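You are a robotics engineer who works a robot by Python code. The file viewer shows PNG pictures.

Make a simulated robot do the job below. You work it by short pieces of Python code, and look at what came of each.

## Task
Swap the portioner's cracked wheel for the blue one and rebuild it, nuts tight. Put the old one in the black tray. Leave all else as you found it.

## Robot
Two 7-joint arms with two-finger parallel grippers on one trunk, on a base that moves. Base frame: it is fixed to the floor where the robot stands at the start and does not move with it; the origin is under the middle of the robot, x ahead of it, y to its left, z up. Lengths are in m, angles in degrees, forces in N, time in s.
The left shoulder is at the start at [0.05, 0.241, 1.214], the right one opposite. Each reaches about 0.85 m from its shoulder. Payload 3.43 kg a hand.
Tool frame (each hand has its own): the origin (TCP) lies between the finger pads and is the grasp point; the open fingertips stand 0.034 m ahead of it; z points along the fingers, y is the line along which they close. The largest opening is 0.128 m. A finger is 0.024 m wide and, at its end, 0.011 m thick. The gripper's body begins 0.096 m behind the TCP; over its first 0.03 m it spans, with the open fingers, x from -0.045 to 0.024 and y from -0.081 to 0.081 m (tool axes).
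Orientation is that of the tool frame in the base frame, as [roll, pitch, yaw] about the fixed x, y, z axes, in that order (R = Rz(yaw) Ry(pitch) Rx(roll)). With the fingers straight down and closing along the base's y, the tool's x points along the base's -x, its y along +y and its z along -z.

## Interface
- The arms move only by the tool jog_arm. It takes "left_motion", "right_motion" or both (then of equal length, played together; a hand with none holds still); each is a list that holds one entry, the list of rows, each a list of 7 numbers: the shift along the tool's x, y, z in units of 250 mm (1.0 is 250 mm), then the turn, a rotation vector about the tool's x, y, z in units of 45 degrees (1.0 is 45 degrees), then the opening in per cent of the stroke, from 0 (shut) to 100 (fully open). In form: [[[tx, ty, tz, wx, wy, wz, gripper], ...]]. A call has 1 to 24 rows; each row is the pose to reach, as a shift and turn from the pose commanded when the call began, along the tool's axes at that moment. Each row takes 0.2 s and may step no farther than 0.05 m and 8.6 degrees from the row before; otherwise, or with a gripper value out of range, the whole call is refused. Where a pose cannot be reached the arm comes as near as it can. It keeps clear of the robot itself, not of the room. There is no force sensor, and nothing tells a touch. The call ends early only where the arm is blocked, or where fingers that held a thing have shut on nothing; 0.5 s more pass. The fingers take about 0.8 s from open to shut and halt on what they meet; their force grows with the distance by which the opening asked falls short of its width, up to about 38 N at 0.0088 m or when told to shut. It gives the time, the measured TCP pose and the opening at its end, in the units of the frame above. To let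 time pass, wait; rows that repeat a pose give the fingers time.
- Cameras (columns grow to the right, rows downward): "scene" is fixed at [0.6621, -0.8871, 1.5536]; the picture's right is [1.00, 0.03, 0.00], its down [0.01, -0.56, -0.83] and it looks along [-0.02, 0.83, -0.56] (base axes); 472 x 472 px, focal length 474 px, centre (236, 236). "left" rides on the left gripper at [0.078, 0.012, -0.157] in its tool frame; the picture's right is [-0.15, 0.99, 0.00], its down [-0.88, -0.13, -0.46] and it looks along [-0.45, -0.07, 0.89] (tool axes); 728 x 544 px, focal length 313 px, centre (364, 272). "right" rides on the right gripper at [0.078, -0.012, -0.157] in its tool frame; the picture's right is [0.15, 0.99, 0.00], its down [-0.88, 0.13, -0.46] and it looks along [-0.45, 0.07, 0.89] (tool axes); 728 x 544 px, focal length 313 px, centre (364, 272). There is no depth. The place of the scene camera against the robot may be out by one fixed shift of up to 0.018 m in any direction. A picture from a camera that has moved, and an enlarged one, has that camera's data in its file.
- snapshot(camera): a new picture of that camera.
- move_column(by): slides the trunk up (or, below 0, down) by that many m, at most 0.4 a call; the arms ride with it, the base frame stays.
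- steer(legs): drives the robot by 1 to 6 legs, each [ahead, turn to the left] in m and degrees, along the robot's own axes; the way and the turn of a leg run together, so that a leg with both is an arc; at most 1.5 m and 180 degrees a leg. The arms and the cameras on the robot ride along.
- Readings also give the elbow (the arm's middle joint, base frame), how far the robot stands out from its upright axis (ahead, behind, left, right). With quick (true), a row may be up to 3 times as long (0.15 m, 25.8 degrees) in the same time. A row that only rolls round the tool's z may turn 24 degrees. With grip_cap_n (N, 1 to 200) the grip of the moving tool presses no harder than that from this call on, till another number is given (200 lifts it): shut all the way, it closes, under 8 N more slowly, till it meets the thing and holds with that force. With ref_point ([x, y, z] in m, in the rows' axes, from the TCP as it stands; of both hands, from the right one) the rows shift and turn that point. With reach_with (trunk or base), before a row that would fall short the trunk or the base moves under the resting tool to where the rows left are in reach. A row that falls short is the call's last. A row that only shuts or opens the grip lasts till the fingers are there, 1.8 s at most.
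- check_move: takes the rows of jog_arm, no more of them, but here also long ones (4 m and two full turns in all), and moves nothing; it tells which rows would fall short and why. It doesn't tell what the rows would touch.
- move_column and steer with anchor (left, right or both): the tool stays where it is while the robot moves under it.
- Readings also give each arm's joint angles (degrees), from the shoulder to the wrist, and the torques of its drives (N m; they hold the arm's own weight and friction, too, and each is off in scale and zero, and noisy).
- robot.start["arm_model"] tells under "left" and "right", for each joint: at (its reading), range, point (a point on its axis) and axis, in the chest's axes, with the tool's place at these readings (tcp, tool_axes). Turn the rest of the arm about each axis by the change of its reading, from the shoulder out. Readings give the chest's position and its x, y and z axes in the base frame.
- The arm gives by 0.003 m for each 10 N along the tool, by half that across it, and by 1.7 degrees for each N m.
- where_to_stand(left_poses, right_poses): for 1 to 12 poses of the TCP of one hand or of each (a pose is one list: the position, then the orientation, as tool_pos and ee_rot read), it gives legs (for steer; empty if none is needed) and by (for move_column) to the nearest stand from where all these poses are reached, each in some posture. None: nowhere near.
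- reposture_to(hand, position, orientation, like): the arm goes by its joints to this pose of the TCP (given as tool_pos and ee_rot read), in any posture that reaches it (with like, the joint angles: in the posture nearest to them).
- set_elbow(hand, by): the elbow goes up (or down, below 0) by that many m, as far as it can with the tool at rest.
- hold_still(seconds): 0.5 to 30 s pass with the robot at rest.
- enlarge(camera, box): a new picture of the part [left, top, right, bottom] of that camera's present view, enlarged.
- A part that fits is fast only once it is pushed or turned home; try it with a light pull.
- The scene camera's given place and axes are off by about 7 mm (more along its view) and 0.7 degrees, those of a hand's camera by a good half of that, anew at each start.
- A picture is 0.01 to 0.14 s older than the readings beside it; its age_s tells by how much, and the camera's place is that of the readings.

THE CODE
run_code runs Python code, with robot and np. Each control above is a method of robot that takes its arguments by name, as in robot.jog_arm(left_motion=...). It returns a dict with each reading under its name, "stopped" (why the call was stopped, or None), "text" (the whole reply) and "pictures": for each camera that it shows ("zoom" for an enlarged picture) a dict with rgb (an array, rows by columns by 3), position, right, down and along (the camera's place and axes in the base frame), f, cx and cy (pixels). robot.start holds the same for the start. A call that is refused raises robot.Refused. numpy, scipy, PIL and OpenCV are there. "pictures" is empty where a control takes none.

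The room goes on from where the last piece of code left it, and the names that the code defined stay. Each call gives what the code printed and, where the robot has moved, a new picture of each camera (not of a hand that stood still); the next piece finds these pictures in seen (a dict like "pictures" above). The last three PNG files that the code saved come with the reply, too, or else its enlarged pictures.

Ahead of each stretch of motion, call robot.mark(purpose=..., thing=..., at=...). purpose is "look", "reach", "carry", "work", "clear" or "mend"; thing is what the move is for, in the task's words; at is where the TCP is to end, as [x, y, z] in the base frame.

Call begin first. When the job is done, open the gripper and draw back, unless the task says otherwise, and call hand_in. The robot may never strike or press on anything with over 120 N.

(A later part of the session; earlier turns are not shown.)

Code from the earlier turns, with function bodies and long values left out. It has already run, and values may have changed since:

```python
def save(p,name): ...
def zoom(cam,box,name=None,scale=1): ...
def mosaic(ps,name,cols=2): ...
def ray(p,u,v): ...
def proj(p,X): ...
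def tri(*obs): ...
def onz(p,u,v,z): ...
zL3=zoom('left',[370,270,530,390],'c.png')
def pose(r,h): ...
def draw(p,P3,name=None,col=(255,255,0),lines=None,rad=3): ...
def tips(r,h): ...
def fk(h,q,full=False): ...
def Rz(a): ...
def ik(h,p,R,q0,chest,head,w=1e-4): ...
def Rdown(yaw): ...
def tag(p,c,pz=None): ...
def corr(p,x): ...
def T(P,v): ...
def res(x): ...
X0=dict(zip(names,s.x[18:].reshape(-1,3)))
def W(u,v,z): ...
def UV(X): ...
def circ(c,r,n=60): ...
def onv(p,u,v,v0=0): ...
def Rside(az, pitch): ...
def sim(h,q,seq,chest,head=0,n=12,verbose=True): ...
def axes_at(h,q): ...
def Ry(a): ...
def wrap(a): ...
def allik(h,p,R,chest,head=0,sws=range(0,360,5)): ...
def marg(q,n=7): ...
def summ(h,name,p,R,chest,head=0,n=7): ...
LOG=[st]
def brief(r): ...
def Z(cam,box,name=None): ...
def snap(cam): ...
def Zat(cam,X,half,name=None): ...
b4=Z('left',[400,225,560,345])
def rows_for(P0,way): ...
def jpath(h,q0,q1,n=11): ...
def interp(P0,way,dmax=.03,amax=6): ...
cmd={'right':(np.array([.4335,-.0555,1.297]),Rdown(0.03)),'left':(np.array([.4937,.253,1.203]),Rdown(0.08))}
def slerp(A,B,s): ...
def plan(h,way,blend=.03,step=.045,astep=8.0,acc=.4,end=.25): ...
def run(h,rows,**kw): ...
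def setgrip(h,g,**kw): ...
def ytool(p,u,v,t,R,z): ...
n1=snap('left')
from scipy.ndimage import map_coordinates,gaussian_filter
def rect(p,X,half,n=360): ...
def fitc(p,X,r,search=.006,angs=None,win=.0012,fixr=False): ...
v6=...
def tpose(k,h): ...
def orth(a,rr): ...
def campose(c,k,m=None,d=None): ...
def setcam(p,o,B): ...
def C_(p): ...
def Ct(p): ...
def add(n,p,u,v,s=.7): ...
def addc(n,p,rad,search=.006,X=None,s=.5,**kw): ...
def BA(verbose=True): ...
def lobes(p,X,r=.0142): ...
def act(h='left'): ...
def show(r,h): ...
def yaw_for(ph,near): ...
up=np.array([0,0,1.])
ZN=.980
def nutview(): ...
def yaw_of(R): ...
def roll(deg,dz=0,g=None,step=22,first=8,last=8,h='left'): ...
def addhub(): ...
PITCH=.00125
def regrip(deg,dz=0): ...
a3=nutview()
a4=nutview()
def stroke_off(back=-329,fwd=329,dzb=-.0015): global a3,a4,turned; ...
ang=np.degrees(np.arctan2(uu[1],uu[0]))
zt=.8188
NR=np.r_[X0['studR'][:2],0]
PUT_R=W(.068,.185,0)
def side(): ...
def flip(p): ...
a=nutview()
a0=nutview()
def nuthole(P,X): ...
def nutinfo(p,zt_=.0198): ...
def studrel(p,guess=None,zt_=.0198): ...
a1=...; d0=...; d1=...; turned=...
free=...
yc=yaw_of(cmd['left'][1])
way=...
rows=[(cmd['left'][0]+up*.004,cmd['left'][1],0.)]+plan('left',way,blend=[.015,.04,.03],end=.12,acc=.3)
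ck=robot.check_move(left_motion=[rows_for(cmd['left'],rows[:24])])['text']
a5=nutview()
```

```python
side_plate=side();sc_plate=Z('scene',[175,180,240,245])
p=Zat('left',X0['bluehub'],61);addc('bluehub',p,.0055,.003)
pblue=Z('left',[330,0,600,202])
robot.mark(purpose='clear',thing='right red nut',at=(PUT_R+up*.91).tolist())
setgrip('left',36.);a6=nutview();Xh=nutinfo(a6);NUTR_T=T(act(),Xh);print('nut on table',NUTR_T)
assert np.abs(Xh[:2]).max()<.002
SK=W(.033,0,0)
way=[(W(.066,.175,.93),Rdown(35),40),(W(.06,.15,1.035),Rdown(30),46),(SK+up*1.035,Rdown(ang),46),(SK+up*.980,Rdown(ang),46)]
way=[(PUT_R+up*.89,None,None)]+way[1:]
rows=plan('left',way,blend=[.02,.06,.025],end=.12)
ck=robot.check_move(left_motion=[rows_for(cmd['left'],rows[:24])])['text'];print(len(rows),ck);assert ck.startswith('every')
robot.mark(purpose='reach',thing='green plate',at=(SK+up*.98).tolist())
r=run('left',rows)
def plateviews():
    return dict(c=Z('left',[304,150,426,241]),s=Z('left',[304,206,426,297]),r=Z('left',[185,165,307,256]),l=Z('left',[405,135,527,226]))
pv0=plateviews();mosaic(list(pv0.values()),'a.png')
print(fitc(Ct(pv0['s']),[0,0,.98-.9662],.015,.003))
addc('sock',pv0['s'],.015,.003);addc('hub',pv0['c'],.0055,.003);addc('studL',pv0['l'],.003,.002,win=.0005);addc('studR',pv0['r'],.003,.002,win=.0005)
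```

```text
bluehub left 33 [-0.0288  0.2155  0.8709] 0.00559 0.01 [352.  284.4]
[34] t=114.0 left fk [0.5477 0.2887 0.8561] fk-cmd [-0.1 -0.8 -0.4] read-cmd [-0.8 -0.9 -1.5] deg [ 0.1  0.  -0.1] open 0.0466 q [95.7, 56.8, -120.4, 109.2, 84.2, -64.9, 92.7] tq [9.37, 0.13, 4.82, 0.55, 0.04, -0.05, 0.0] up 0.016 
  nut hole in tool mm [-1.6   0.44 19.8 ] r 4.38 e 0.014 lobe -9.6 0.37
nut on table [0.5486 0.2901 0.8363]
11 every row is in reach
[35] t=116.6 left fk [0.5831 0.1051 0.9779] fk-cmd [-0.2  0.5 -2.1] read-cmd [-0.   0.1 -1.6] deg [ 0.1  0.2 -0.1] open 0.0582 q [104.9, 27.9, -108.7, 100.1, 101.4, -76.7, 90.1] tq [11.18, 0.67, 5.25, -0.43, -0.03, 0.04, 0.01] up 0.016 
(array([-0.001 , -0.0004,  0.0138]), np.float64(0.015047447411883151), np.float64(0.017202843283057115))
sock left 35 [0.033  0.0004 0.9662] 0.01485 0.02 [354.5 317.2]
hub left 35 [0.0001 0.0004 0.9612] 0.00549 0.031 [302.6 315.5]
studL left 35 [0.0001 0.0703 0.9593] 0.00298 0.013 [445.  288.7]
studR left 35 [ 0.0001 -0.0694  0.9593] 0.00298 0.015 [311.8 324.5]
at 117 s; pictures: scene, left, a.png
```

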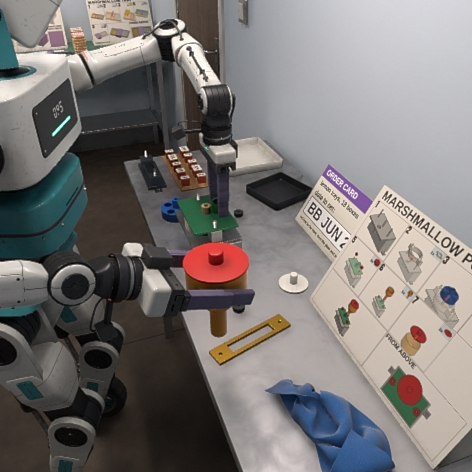

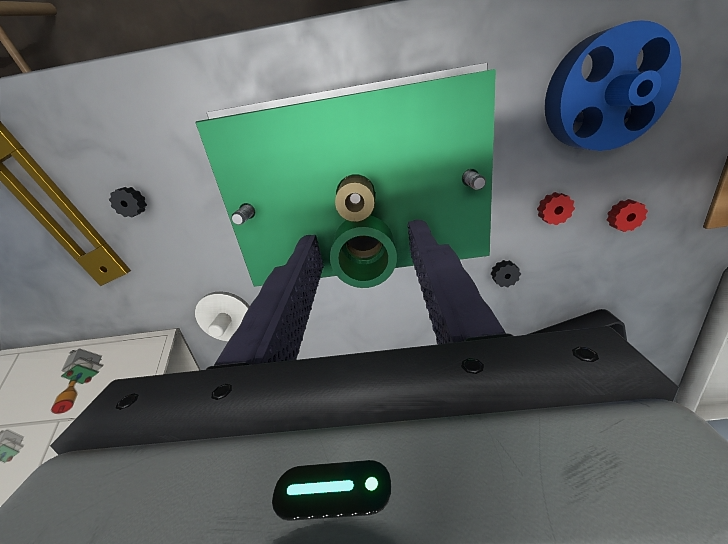

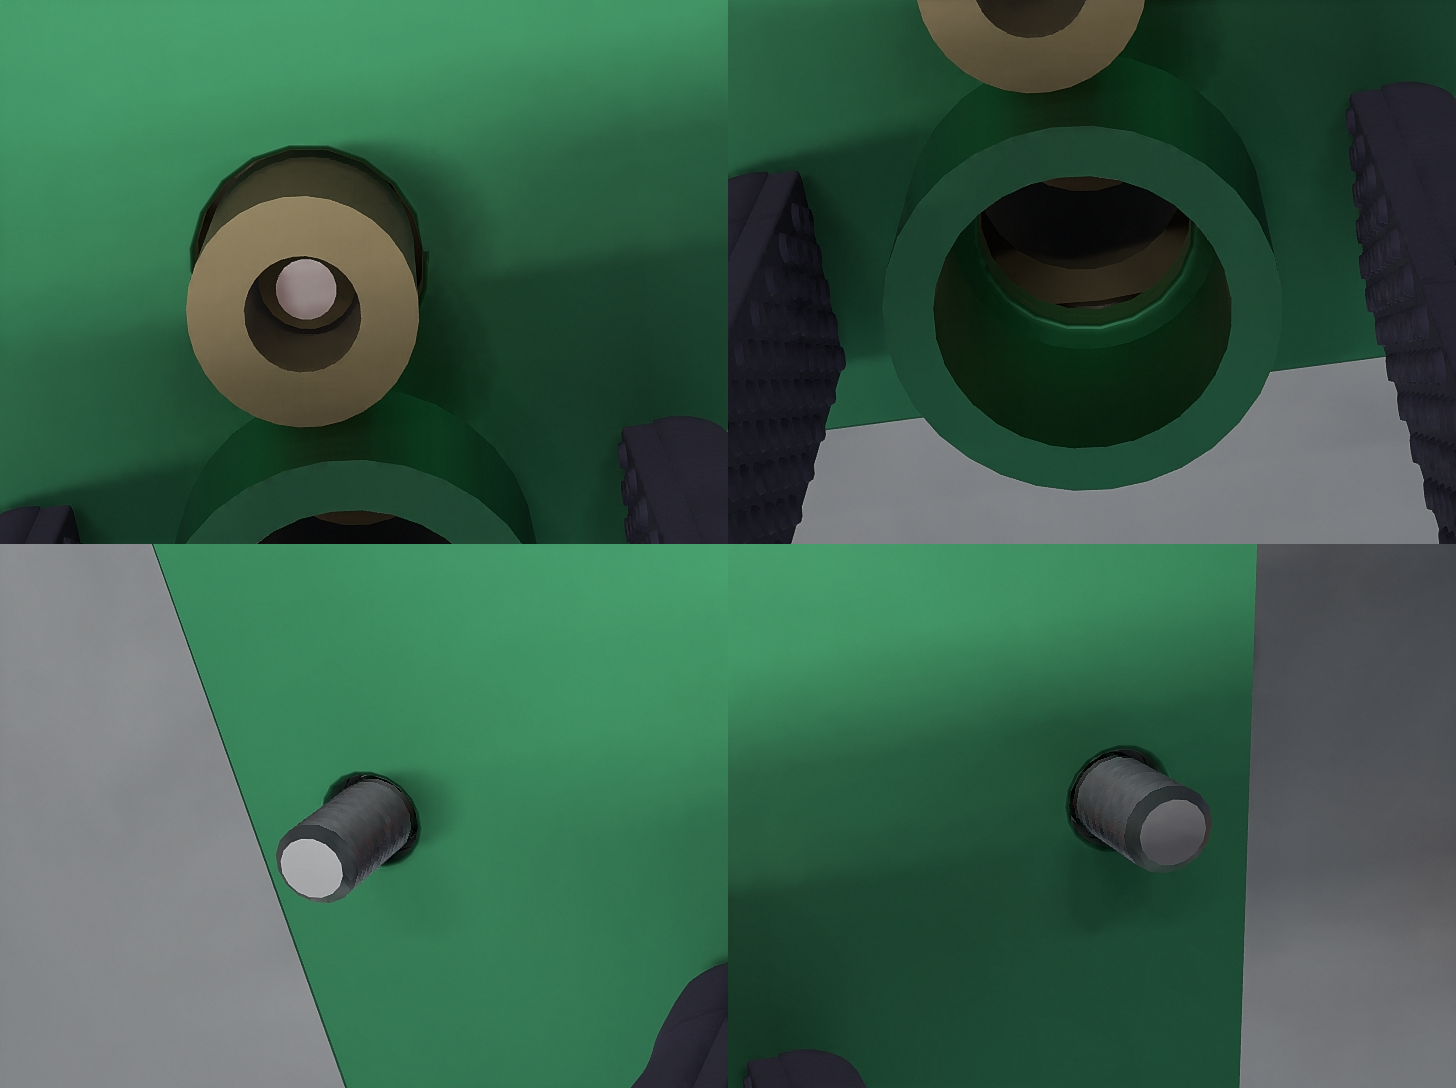

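```python
setgrip('left',0);pv1=plateviews();pfull1=snap('left');kplate=len(LOG)-1
PL_T=W(.178,-.015,0)
robot.mark(purpose='carry',thing='green plate',at=(PL_T+up*.86).tolist())
r=run('left',plan('left',[(SK+up*1.016,None,None)],step=.007,acc=.3))
pv2=plateviews();mosaic([pv2['r'],pv2['l'],flip(side()),Z('scene',[170,170,245,245])],'a.png')
def plateinfo(pv,zp=.036,guess=None):
    o={}
    for n,X,rad in(('r',[.033,-.07,zp],.0052),('l',[.033,.07,zp],.0052),('s',[0,0,zp-.024],.015),('c',[.033,0,zp],.0122)):
        X=np.array(X)
        Xc,rr,e=fitc(Ct(pv[n]),X,rad,.003,win=.0006,angs=None if n=='s' else np.arange(0,360,4));o[n]=Xc;print('  ',n,(Xc*1e3).round(2),round(rr*1e3,2),round(e,3))
    d=o['l']-o['r'];print('   span',np.linalg.norm(d).round(5),'yaw in tool',np.degrees(np.arctan2(-d[0],d[1])).round(2));return o
plateinfo(pv1);plateinfo(pv2)
```

```text
[36] t=117.4 left fk [0.5839 0.1048 0.9785] fk-cmd [ 0.5  0.2 -1.5] read-cmd [ 0.2  0.2 -1.6] deg [-0.   0.1 -0. ] open 0.0396 q [104.9, 27.9, -108.6, 100.0, 101.4, -76.7, 90.1] tq [11.21, 0.46, 5.26, -0.41, -0.02, 0.15, 0.0] up 0.016 
[37] t=119.3 left fk [0.583  0.1056 1.0156] fk-cmd [-0.4  0.9 -0.4] read-cmd [-1.1 -0.   0.2] deg [ 0.1  0.  -0. ] open 0.0396 q [108.0, 28.5, -105.8, 99.9, 104.5, -80.8, 89.5] tq [12.06, -0.04, 5.98, -0.92, 0.17, -0.14, 0.01] up 0.016 
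   r [ 32.77 -69.99  36.  ] 5.17 0.05
   l [33.23 69.82 36.  ] 5.17 0.079
   s [-0.04  0.09 12.  ] 14.9 0.019
   c [32.98 -0.06 36.  ] 12.34 0.075
   span 0.13981 yaw in tool -0.19
   r [ 32.74 -70.14  36.  ] 5.0 0.046
   l [33.19 69.94 36.  ] 4.94 0.061
   s [-0.04  0.08 12.  ] 14.89 0.023
   c [33.08 -0.06 36.  ] 12.27 0.041
   span 0.14008 yaw in tool -0.18
at 119 s; pictures: scene, left, a.png
```

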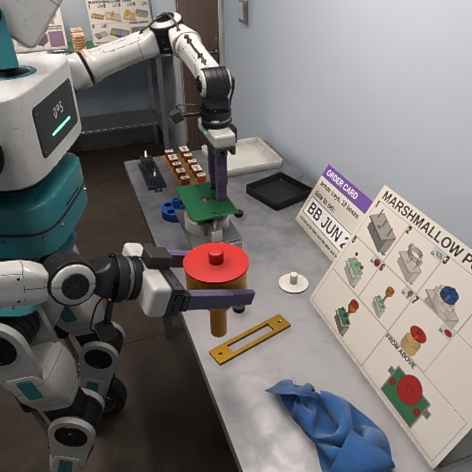

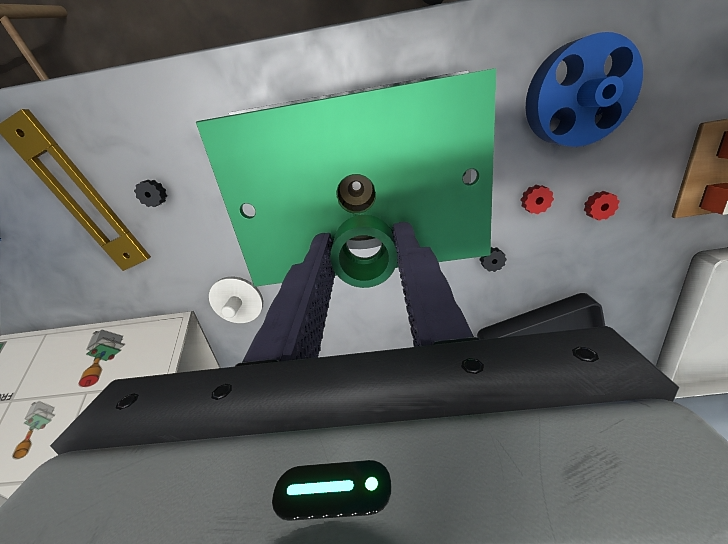

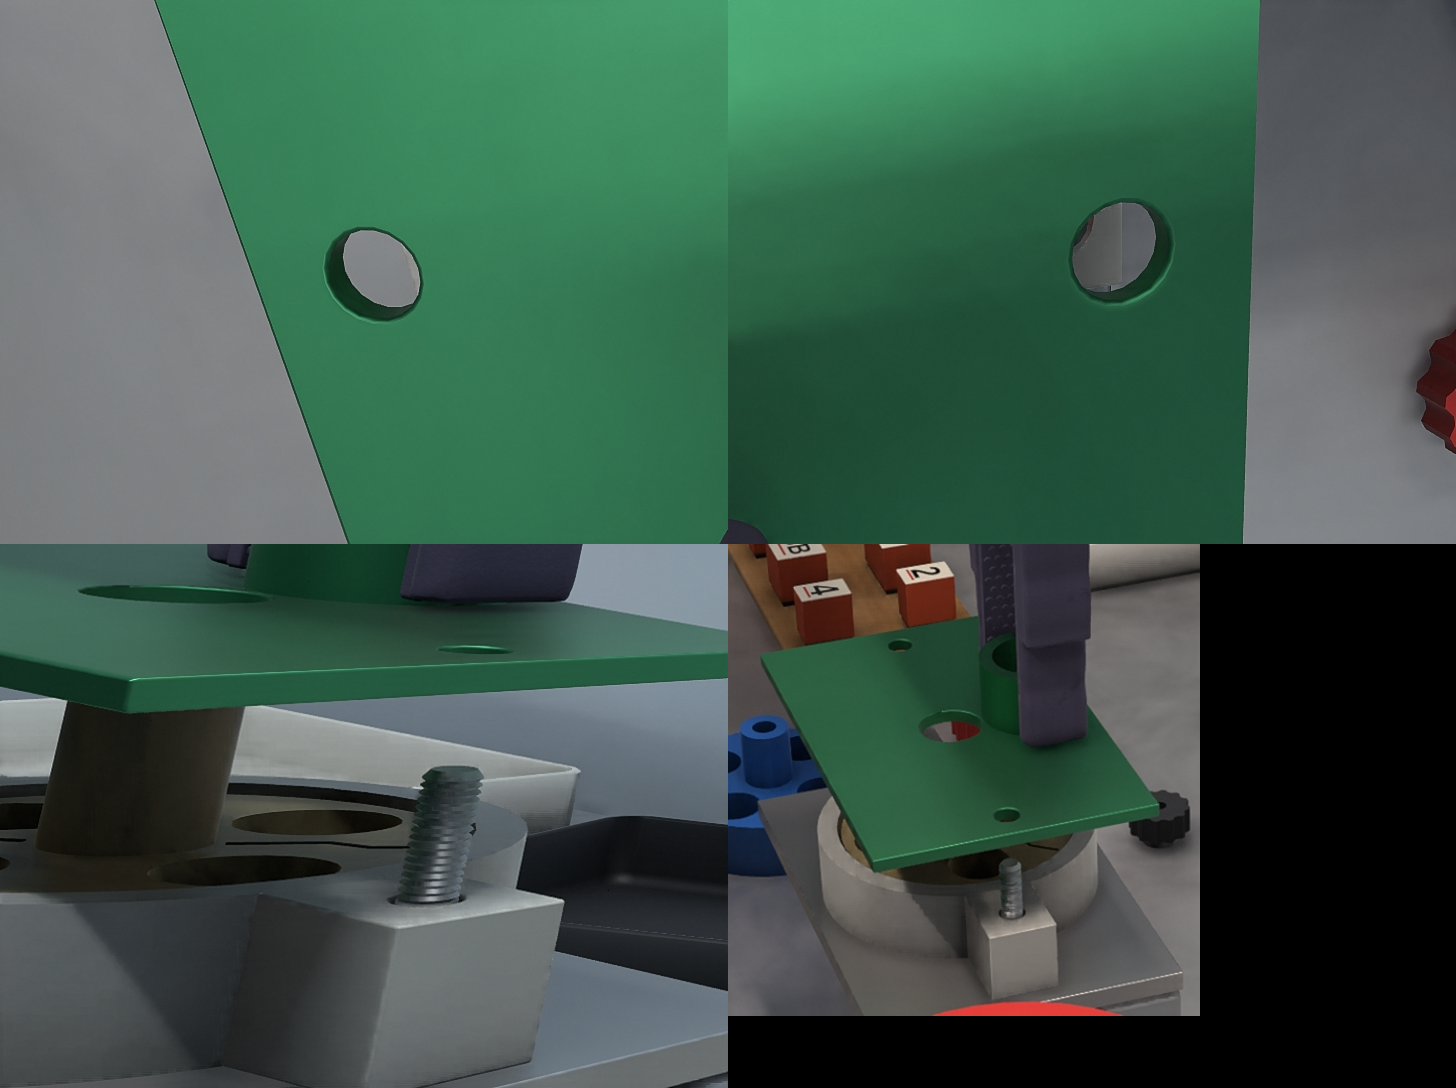

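```python
side_hover=side();sc_hover=Z('scene',[170,170,245,245])
print('order card',UV(onz(C_(n1),122,137,zt)),UV(onz(C_(n1),101,0,zt)),'instr',UV(onz(C_(pfull1),180,329,zt)))
way=[(W(.17,-.012,1.018),None,None),(PL_T+up*.95,None,None),(PL_T+up*.8592,None,None)]
way=[(PL_T+up*1.018,None,None),(PL_T+up*.8592,None,None)]
rows=plan('left',way,blend=.04,end=.10,step=.04)
print(np.array([UV(x[0]) for x in rows]))
ck=robot.check_move(left_motion=[rows_for(cmd['left'],rows[:24])])['text'];print(len(rows),ck);assert ck.startswith('every')
assert min(UV(onz(C_(n1),122,137,zt))[0],UV(onz(C_(n1),101,0,zt))[0])>.215
r=run('left',rows)
pv3=plateviews();plateinfo(pv3);mosaic([Z('scene',[215,180,315,280])],'a.png',1)
```

```text
order card [0.2801 0.0655 0.8188] [ 0.2785 -0.0574  0.8188] instr [ 0.1619 -0.2557  0.8188]
[[ 0.048  -0.0015  1.0162]
 [ 0.0779 -0.0046  1.0166]
 [ 0.1153 -0.0085  1.0171]
 [ 0.1526 -0.0124  1.0162]
 [ 0.1769 -0.0149  0.9907]
 [ 0.178  -0.015   0.9532]
 [ 0.178  -0.015   0.9156]
 [ 0.178  -0.015   0.8818]
 [ 0.178  -0.015   0.863 ]
 [ 0.178  -0.015   0.8592]]
10 every row is in reach
[38] t=121.6 left fk [0.7253 0.1435 0.8604] fk-cmd [ 1.6 -0.5  1.2] read-cmd [ 1.2 -1.7  2. ] deg [ 0.   0.1 -0.1] open 0.0396 q [86.6, 14.8, -109.8, 53.7, 99.9, -71.5, 59.3] tq [13.37, 0.38, 3.71, -0.33, 0.12, 0.34, -0.01] up 0.016 
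   r [ 32.79 -70.12  36.  ] 4.99 0.049
   l [33.2  70.02 36.  ] 4.96 0.051
   s [-0.05  0.08 12.  ] 14.89 0.018
   c [32.87 -0.12 36.  ] 12.07 0.074
   span 0.14014 yaw in tool -0.17
at 122 s; pictures: scene, left, a.png
```

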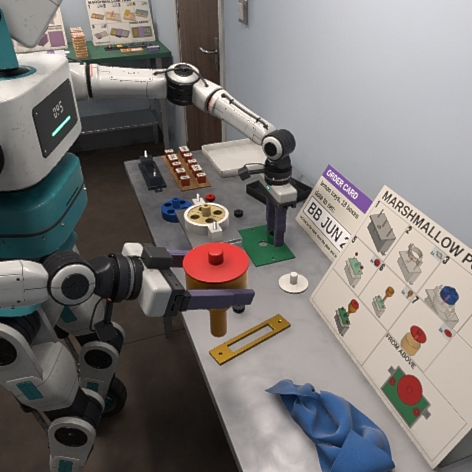

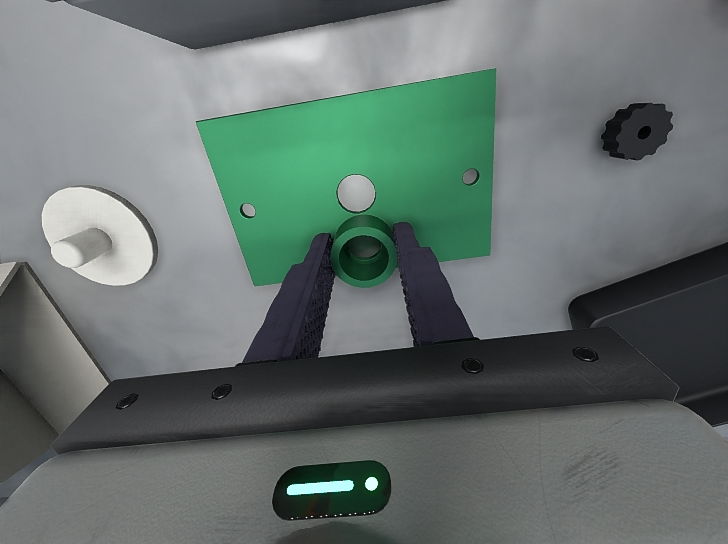

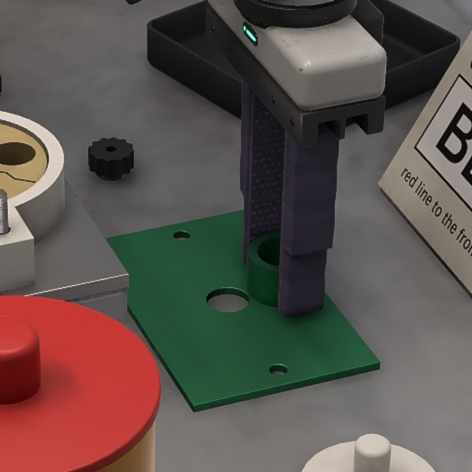

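```python
sc_old=Z('scene',[175,185,240,250]);side_old=side()
robot.mark(purpose='clear',thing='green plate',at=(PL_T+up*.91).tolist())
setgrip('left',46.);pv4=plateviews();zp=act()[0][2]-zt-.004;o=plateinfo(pv4,zp);PLATE_T={k:T(act(),v) for k,v in o.items()};print(PLATE_T)
HB=W(0,0,0)
rows=plan('left',[(PL_T+up*1.03,None,46),(HB+up*1.03,None,34),(HB+up*.9745,None,34)],blend=[.06,.025],end=.1)
ck=robot.check_move(left_motion=[rows_for(cmd['left'],rows[:24])])['text'];print(len(rows),ck);assert ck.startswith('every')
robot.mark(purpose='reach',thing='cracked wheel',at=(HB+up*.9745).tolist())
r=run('left',rows)
w0=nutview();print(fitc(Ct(w0),[0,0,act()[0][2]-.9612],.0055,.003));addc('hub',w0,.0055,.003)
w0f=Z('left',[230,140,490,334]);mosaic([w0,w0f,sc_old,flip(side_old)],'a.png')
print('tray',[onz(C_(n1),u,v,zt+.025) for u,v in((28,216),(157,193),(92,319))],onz(C_(zL3),445,168,zt+.025),[onz(C_(b4),u-728,v-544,zt+.025) for u,v in((772,866),(988,1052))])
```

```text
[39] t=122.4 left fk [0.724  0.1435 0.8586] fk-cmd [ 0.4 -0.5 -0.6] read-cmd [-0.7 -1.  -1.5] deg [ 0.  -0.  -0.1] open 0.0585 q [86.5, 15.0, -109.9, 54.2, 99.7, -71.2, 59.6] tq [13.58, 0.64, 3.75, -0.25, 0.09, -0.11, 0.0] up 0.016 
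   r [ 31.76 -70.75  35.77] 5.01 0.051
   l [32.07 70.36 35.77] 5.0 0.049
   s [-1.43 -0.13 11.77] 15.01 0.02
   c [31.82 -0.29 35.77] 12.15 0.069
   span 0.14112 yaw in tool -0.13
{'r': array([0.7204, 0.0661, 0.8228]), 'l': array([0.6684, 0.1973, 0.8228]), 's': array([0.7254, 0.1439, 0.8468]), 'c': array([0.6945, 0.1316, 0.8228])}
11 every row is in reach
[40] t=125.1 left fk [0.5525 0.0938 0.9735] fk-cmd [-0.1  1.3 -1. ] read-cmd [-0.1 -0.1 -0.5] deg [-0.2 -0.1 -0.1] open 0.0423 q [105.5, 28.0, -109.0, 106.8, 100.0, -75.0, 96.7] tq [11.26, 0.41, 5.24, -0.35, 0.02, -0.08, -0.01] up 0.016 
(array([-0.    , -0.0012,  0.0123]), np.float64(0.00551056307882089), np.float64(0.012764721033070667))
hub left 40 [0.0004 0.     0.9612] 0.00551 0.01 [345.  315.7]
tray [array([0.8512, 0.3937, 0.8438]), array([0.727 , 0.286 , 0.8438]), array([0.7589, 0.5114, 0.8438])] [0.6474 0.4128 0.8438] [array([0.7402, 0.3026, 0.8438]), array([0.8526, 0.3918, 0.8438])]
at 125 s; pictures: scene, left, a.png
```

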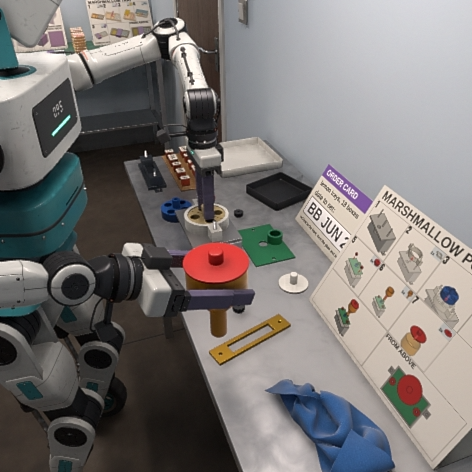

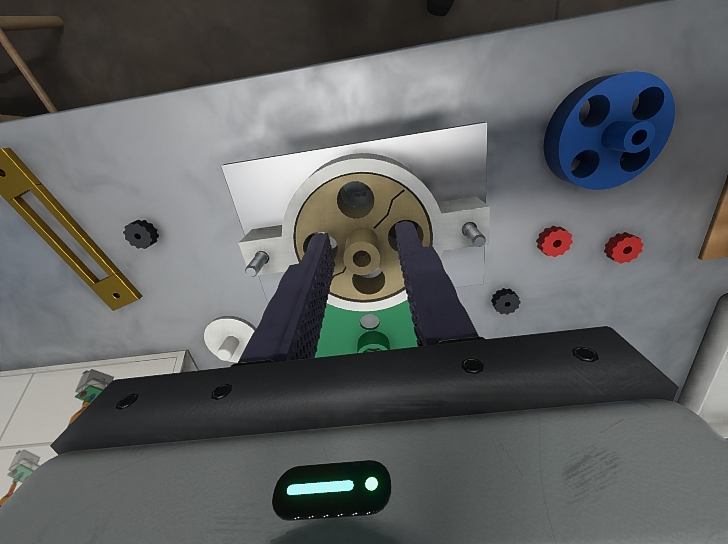

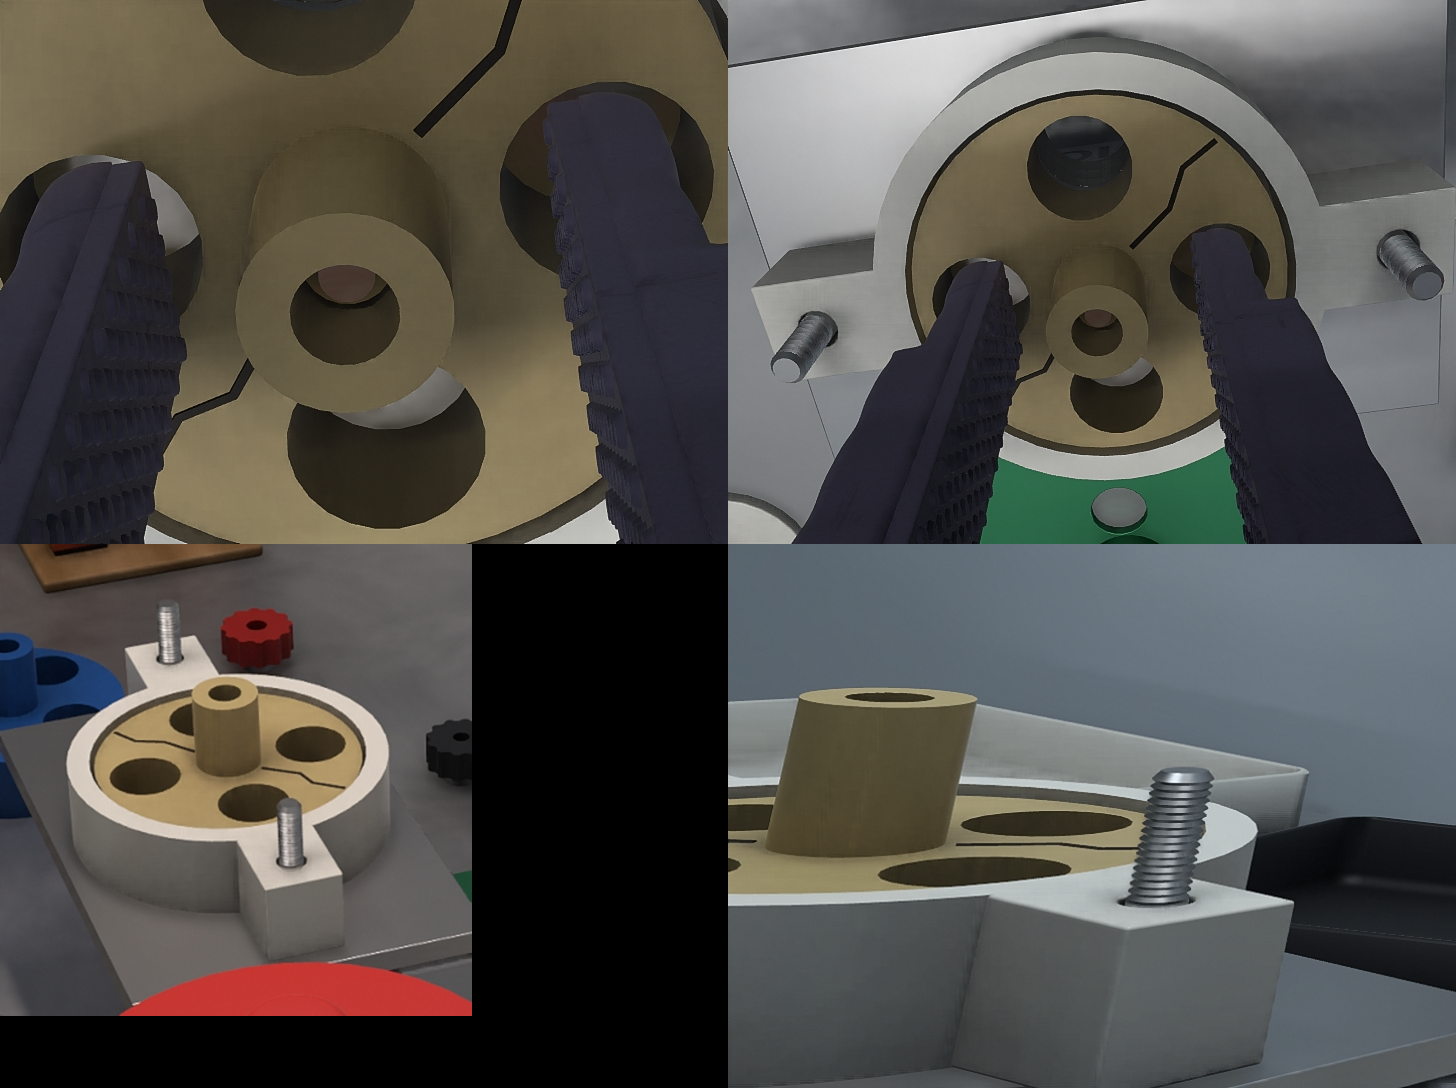

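```python
setgrip('left',0);w1=nutview();w1f=Z('left',[230,140,490,334]);kold=len(LOG)-1;zh=act()[0][2]-.9612
def wheelinfo(a,f,zh):
    Xh,rh,e=fitc(Ct(a),[0,0,zh],.0055,.003);Xw,rw,ew=fitc(Ct(f),Xh+[0,0,.026],.045,0,angs=np.r_[np.arange(-75,76,3),np.arange(168,193,3)],win=.0009)
    print('  hub top',(Xh*1e3).round(2),round(rh*1e3,2),round(e,3),' rim',(Xw*1e3).round(2),round(rw*1e3,2),round(ew,3));return Xh,Xw
wheelinfo(w1,w1f,zh)
TR=np.array([.744,.403,0])
robot.mark(purpose='carry',thing='cracked wheel',at=(TR+up*.887).tolist())
r=run('left',plan('left',[(HB+up*1.011,None,None)],step=.009,acc=.3))
w2=nutview();w2f=Z('left',[230,140,490,334]);wheelinfo(w2,w2f,zh);side_w=side();sc_w=Z('scene',[175,185,240,250])
tz=Z('scene',[240,155,320,235])
mosaic([w2f,flip(side_w),sc_w,draw(C_(tz),[],lines=[circ(TR+up*(zt+.003),.045)])],'a.png')
```

```text
[41] t=125.9 left fk [0.5525 0.0933 0.9729] fk-cmd [-0.2  0.9 -1.6] read-cmd [ 0.1 -0.5 -0.4] deg [-0.2 -0.1 -0.2] open 0.0214 q [105.4, 27.9, -109.0, 106.7, 100.0, -75.0, 96.6] tq [10.64, 0.19, 4.78, -0.62, 0.02, -0.44, -0.01] up 0.016 
  hub top [ 0.38  0.12 11.71] 5.49 0.011  rim [ 0.73  0.71 37.71] 45.05 0.103
[42] t=127.7 left fk [0.5523 0.0932 1.0098] fk-cmd [-0.3  0.8 -1.2] read-cmd [ 0.5  0.1 -0.4] deg [-0.1 -0.1 -0. ] open 0.0214 q [108.5, 28.5, -105.9, 106.4, 103.8, -79.0, 95.8] tq [11.5, 0.24, 5.66, -1.02, 0.12, -0.2, -0.05] up 0.016 
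  hub top [ 0.37  0.13 11.71] 5.48 0.011  rim [ 0.37  0.16 37.71] 44.69 0.034
at 128 s; pictures: scene, left, a.png
```

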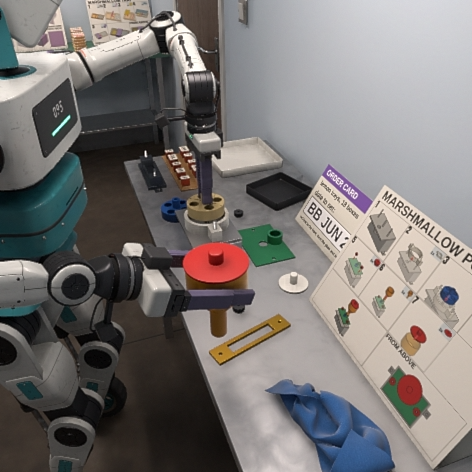

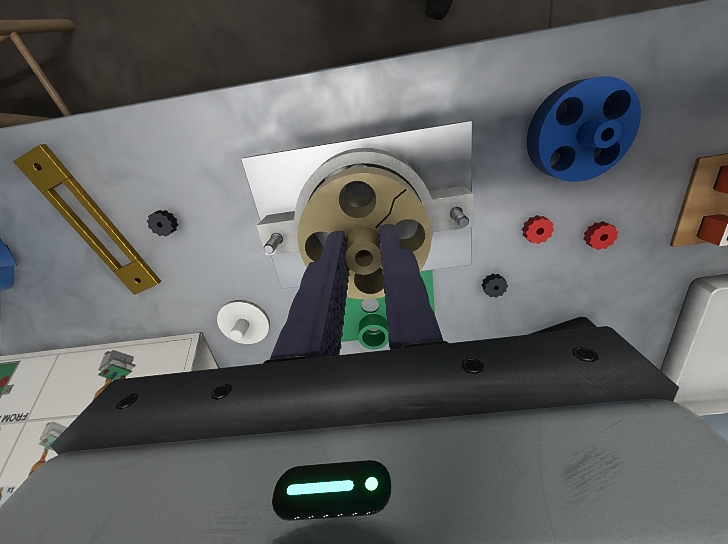

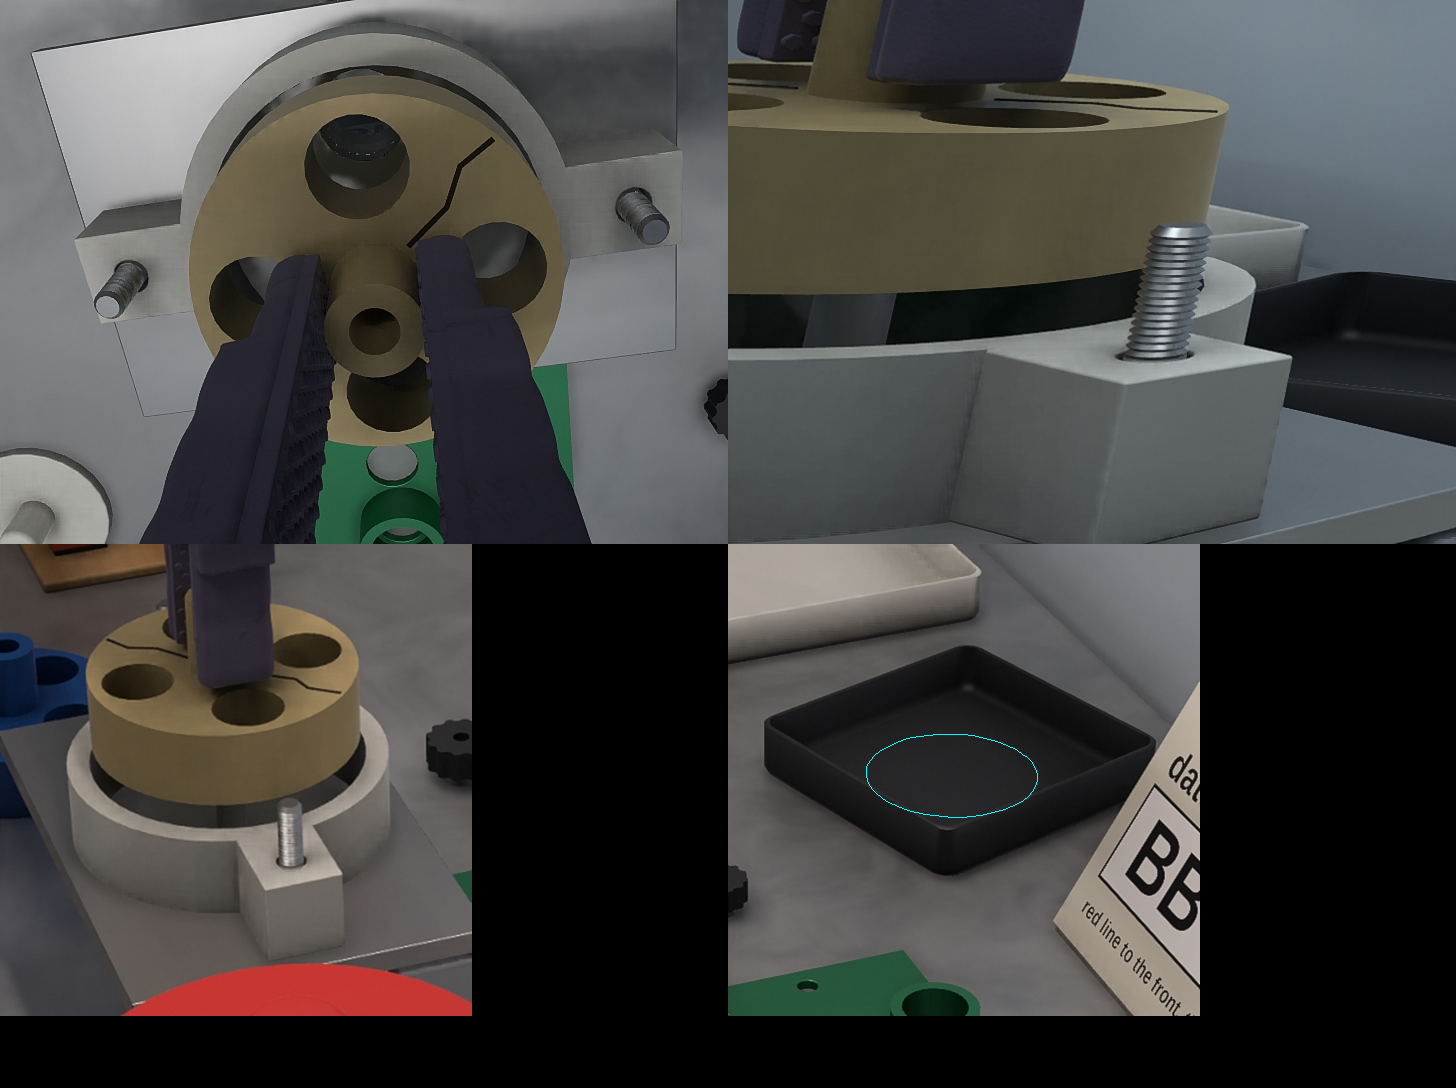

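```python
TR=np.array([.741,.403,0])
rows=plan('left',[(HB+up*1.058,None,None),(TR+up*1.0,None,None),(TR+up*.8855,None,None)],blend=[.018,.06],end=.1,acc=.3)
ck=robot.check_move(left_motion=[rows_for(cmd['left'],rows[:24])])['text'];print(len(rows),ck);assert ck.startswith('every')
print(np.array([UV(x[0]) for x in rows[:5]]))
r=run('left',rows)
wheelinfo(nutview(),Z('left',[230,140,490,334]),zh)
side_empty=side();sc_empty=Z('scene',[175,185,240,250])
mosaic([flip(side_empty),sc_empty,Z('scene',[240,150,320,230])],'a.png')
```

```text
15 every row is in reach
[[-0.     -0.      1.0236]
 [ 0.0009  0.0007  1.0487]
 [ 0.0283  0.0215  1.0523]
 [ 0.0614  0.0465  1.0457]
 [ 0.0944  0.0716  1.0391]]
[43] t=131.0 left fk [0.7404 0.4031 0.8877] fk-cmd [-0.6  0.1  2.2] read-cmd [-0.6 -0.6  3. ] deg [-0.2  0.  -0. ] open 0.0214 q [87.2, 35.0, -108.3, 40.3, 104.2, -75.5, 25.3] tq [11.91, 0.26, 2.96, -0.68, 0.08, -0.07, -0.05] up 0.016 
  hub top [ 0.38  0.12 11.71] 5.48 0.01  rim [ 0.28  0.18 37.71] 44.76 0.028
at 131 s; pictures: scene, left, a.png
```

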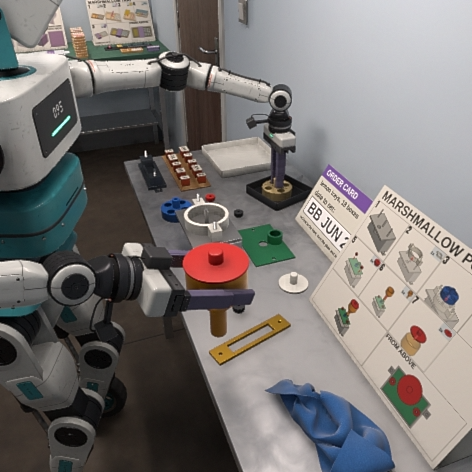

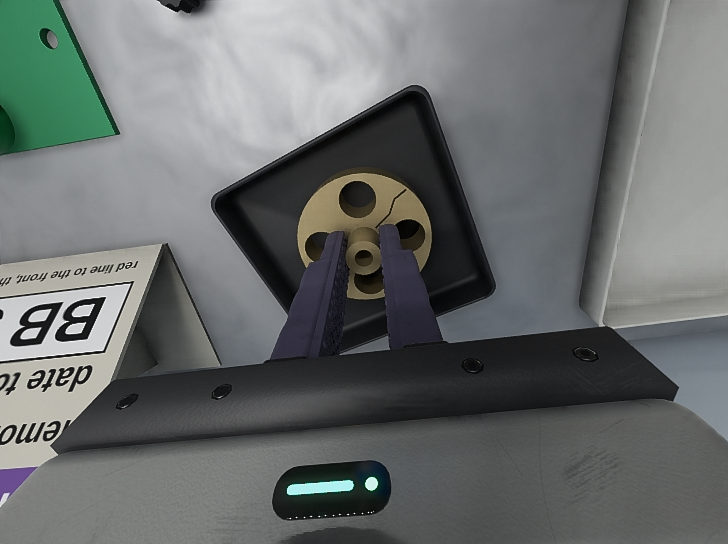

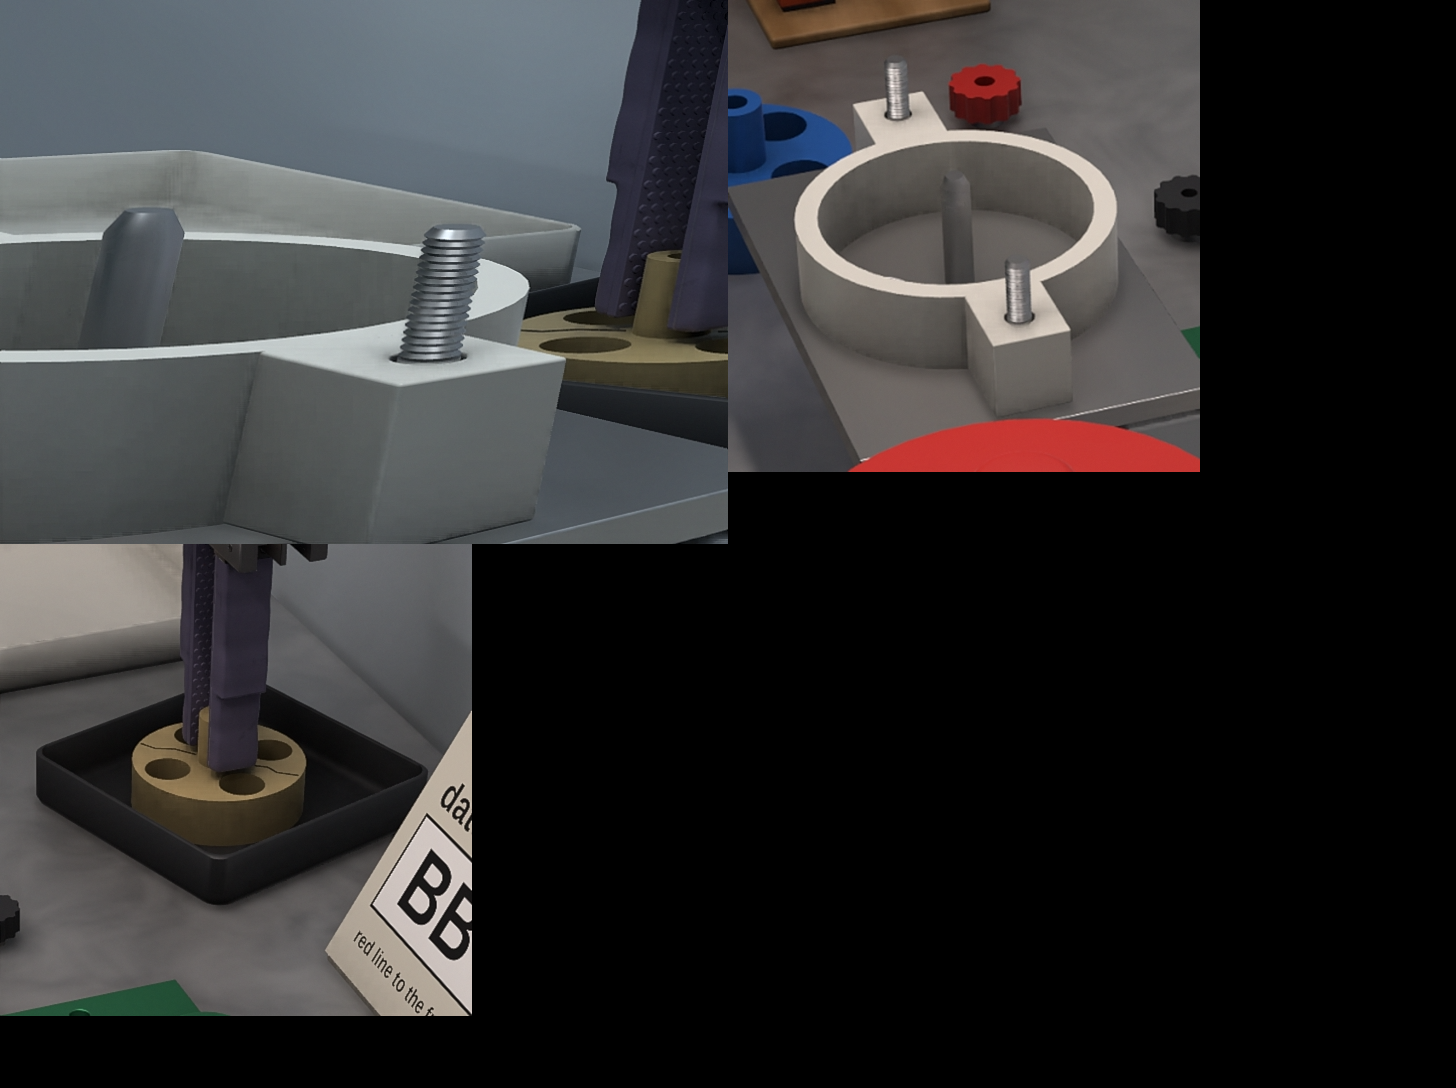

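```python
BA(False)
c0=(X0['studR']+X0['studL'])/2;c0[2]=0
vv=X0['studL']-X0['studR'];vv[2]=0;vv/=np.linalg.norm(vv);uu=np.array([vv[1],-vv[0],0]);ang=np.degrees(np.arctan2(uu[1],uu[0]));print(ang,c0)
bh=X0['bluehub'];BW=np.r_[bh[:2],0];pa=[]
for u,v in((295,94),(477,124),(264,246)):
    X=fitc(C_(v6['blue']),onz(C_(v6['blue']),u,v,.845),.012,.002)[0]-bh;pa.append(np.degrees(np.arctan2(X[1],X[0]))%90);print(np.linalg.norm(X[:2]),pa[-1])
yb=float(np.mean(pa));yb=yb-90 if yb-ang>45 else yb;print(yb)
robot.mark(purpose='clear',thing='cracked wheel',at=(TR+up*.94).tolist())
setgrip('left',34.);wt=Z('left',[230,140,490,334])
rows=plan('left',[(TR+up*.965,None,34),(BW+up*.96,Rdown(yb),34),(BW+up*.8842,None,34)],blend=[.04,.04],end=.1)
ck=robot.check_move(left_motion=[rows_for(cmd['left'],rows[:24])])['text'];print(len(rows),ck);assert ck.startswith('every')
robot.mark(purpose='reach',thing='blue wheel',at=(BW+up*.8842).tolist())
r=run('left',rows)
b0=nutview();b0f=Z('left',[230,140,490,334]);wheelinfo(b0,b0f,act()[0][2]-bh[2]);mosaic([wt,b0f],'a.png')
```

```text
rms 0.46660113851661517 tip [0.0118 0.0649 0.0342]
scene [ 0.001  -0.0077 -0.0155  0.0049 -0.0106  0.0079]
left [-0.0017  0.0019 -0.0009  0.004  -0.01   -0.0029]
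right [-0.0004  0.0006  0.0037 -0.0035 -0.0033  0.006 ]
baseNL [0.4645 0.1538 0.909 ] [-0.0593  0.0895  0.909 ] [0.42 0.46 0.72]
baseNR [ 0.5298 -0.0128  0.9086] [-0.0599 -0.0895  0.9086] [0.51 0.49 0.86]
blacknut [0.6252 0.2719 0.837 ] [0.1335 0.1401 0.837 ] [0.27 0.33 0.85]
bluehub [0.446  0.2822 0.8712] [-0.0293  0.2157  0.8712] [0.24 0.23 0.52]
footR [0.6133 0.0063 0.8249] [ 0.0247 -0.1025  0.8249] [0.63 0.59 1.02]
hub [0.5528 0.0925 0.9612] [ 0.0001 -0.      0.9612] [0.17 0.17 0.42]
nutL [0.527  0.1576 0.96  ] [0.0001 0.07   0.96  ] [0.17 0.19 0.46]
nutR [0.5786 0.0274 0.9603] [ 0.0002 -0.0701  0.9603] [0.26 0.3  0.47]
plFL [0.5722 0.1893 0.9418] [0.0538 0.0828 0.9418] [0.22 0.28 0.69]
plFR [0.633  0.0351 0.9421] [ 0.0536 -0.083   0.9421] [0.51 0.49 0.75]
plNL [0.4726 0.1498 0.9413] [-0.0533  0.0828  0.9413] [0.37 0.37 0.72]
plNR [ 0.5333 -0.004   0.9421] [-0.0535 -0.0825  0.9421] [0.27 0.36 0.46]
sock [0.5834 0.1046 0.9662] [ 0.0331 -0.      0.9662] [0.17 0.18 0.44]
studL [0.527  0.1576 0.9592] [0.0002 0.07   0.9592] [0.16 0.17 0.45]
studR [0.5785 0.0274 0.9592] [ 0.0001 -0.07    0.9592] [0.22 0.22 0.45]
  off ('sock', 'right', 5) [-2.7 -0. ]
21.568918467745057 [0.5528 0.0925 0.    ]
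0.028907355648831755 65.52662019698738
0.029017716775252108 65.31102971211203
0.028971040401798657 65.72899471115338
65.5222148734176
[44] t=131.7 left fk [0.74   0.4031 0.8849] fk-cmd [-1.   0.1 -0.6] read-cmd [-1.5 -1.6 -0.6] deg [-0.1  0.1 -0.1] open 0.0433 q [86.9, 34.9, -108.3, 40.2, 104.1, -75.3, 25.3] tq [13.89, 1.03, 3.05, -0.6, -0.04, 0.06, 0.03] up 0.016 
13 every row is in reach
[45] t=134.6 left fk [0.4456 0.2832 0.8825] fk-cmd [-0.4  1.  -1.7] read-cmd [ 0.2 -0.1 -2.2] deg [-0. -0.  0.] open 0.0433 q [98.7, 70.4, -121.7, 132.8, 75.7, -70.9, 129.5] tq [6.22, -0.35, 3.92, 1.29, -0.01, 0.09, -0.04] up 0.016 
  hub top [ 0.63 -0.41 11.34] 5.51 0.009  rim [ 0.63 -0.35 37.34] 44.85 0.031
at 135 s; pictures: scene, left, a.png
```

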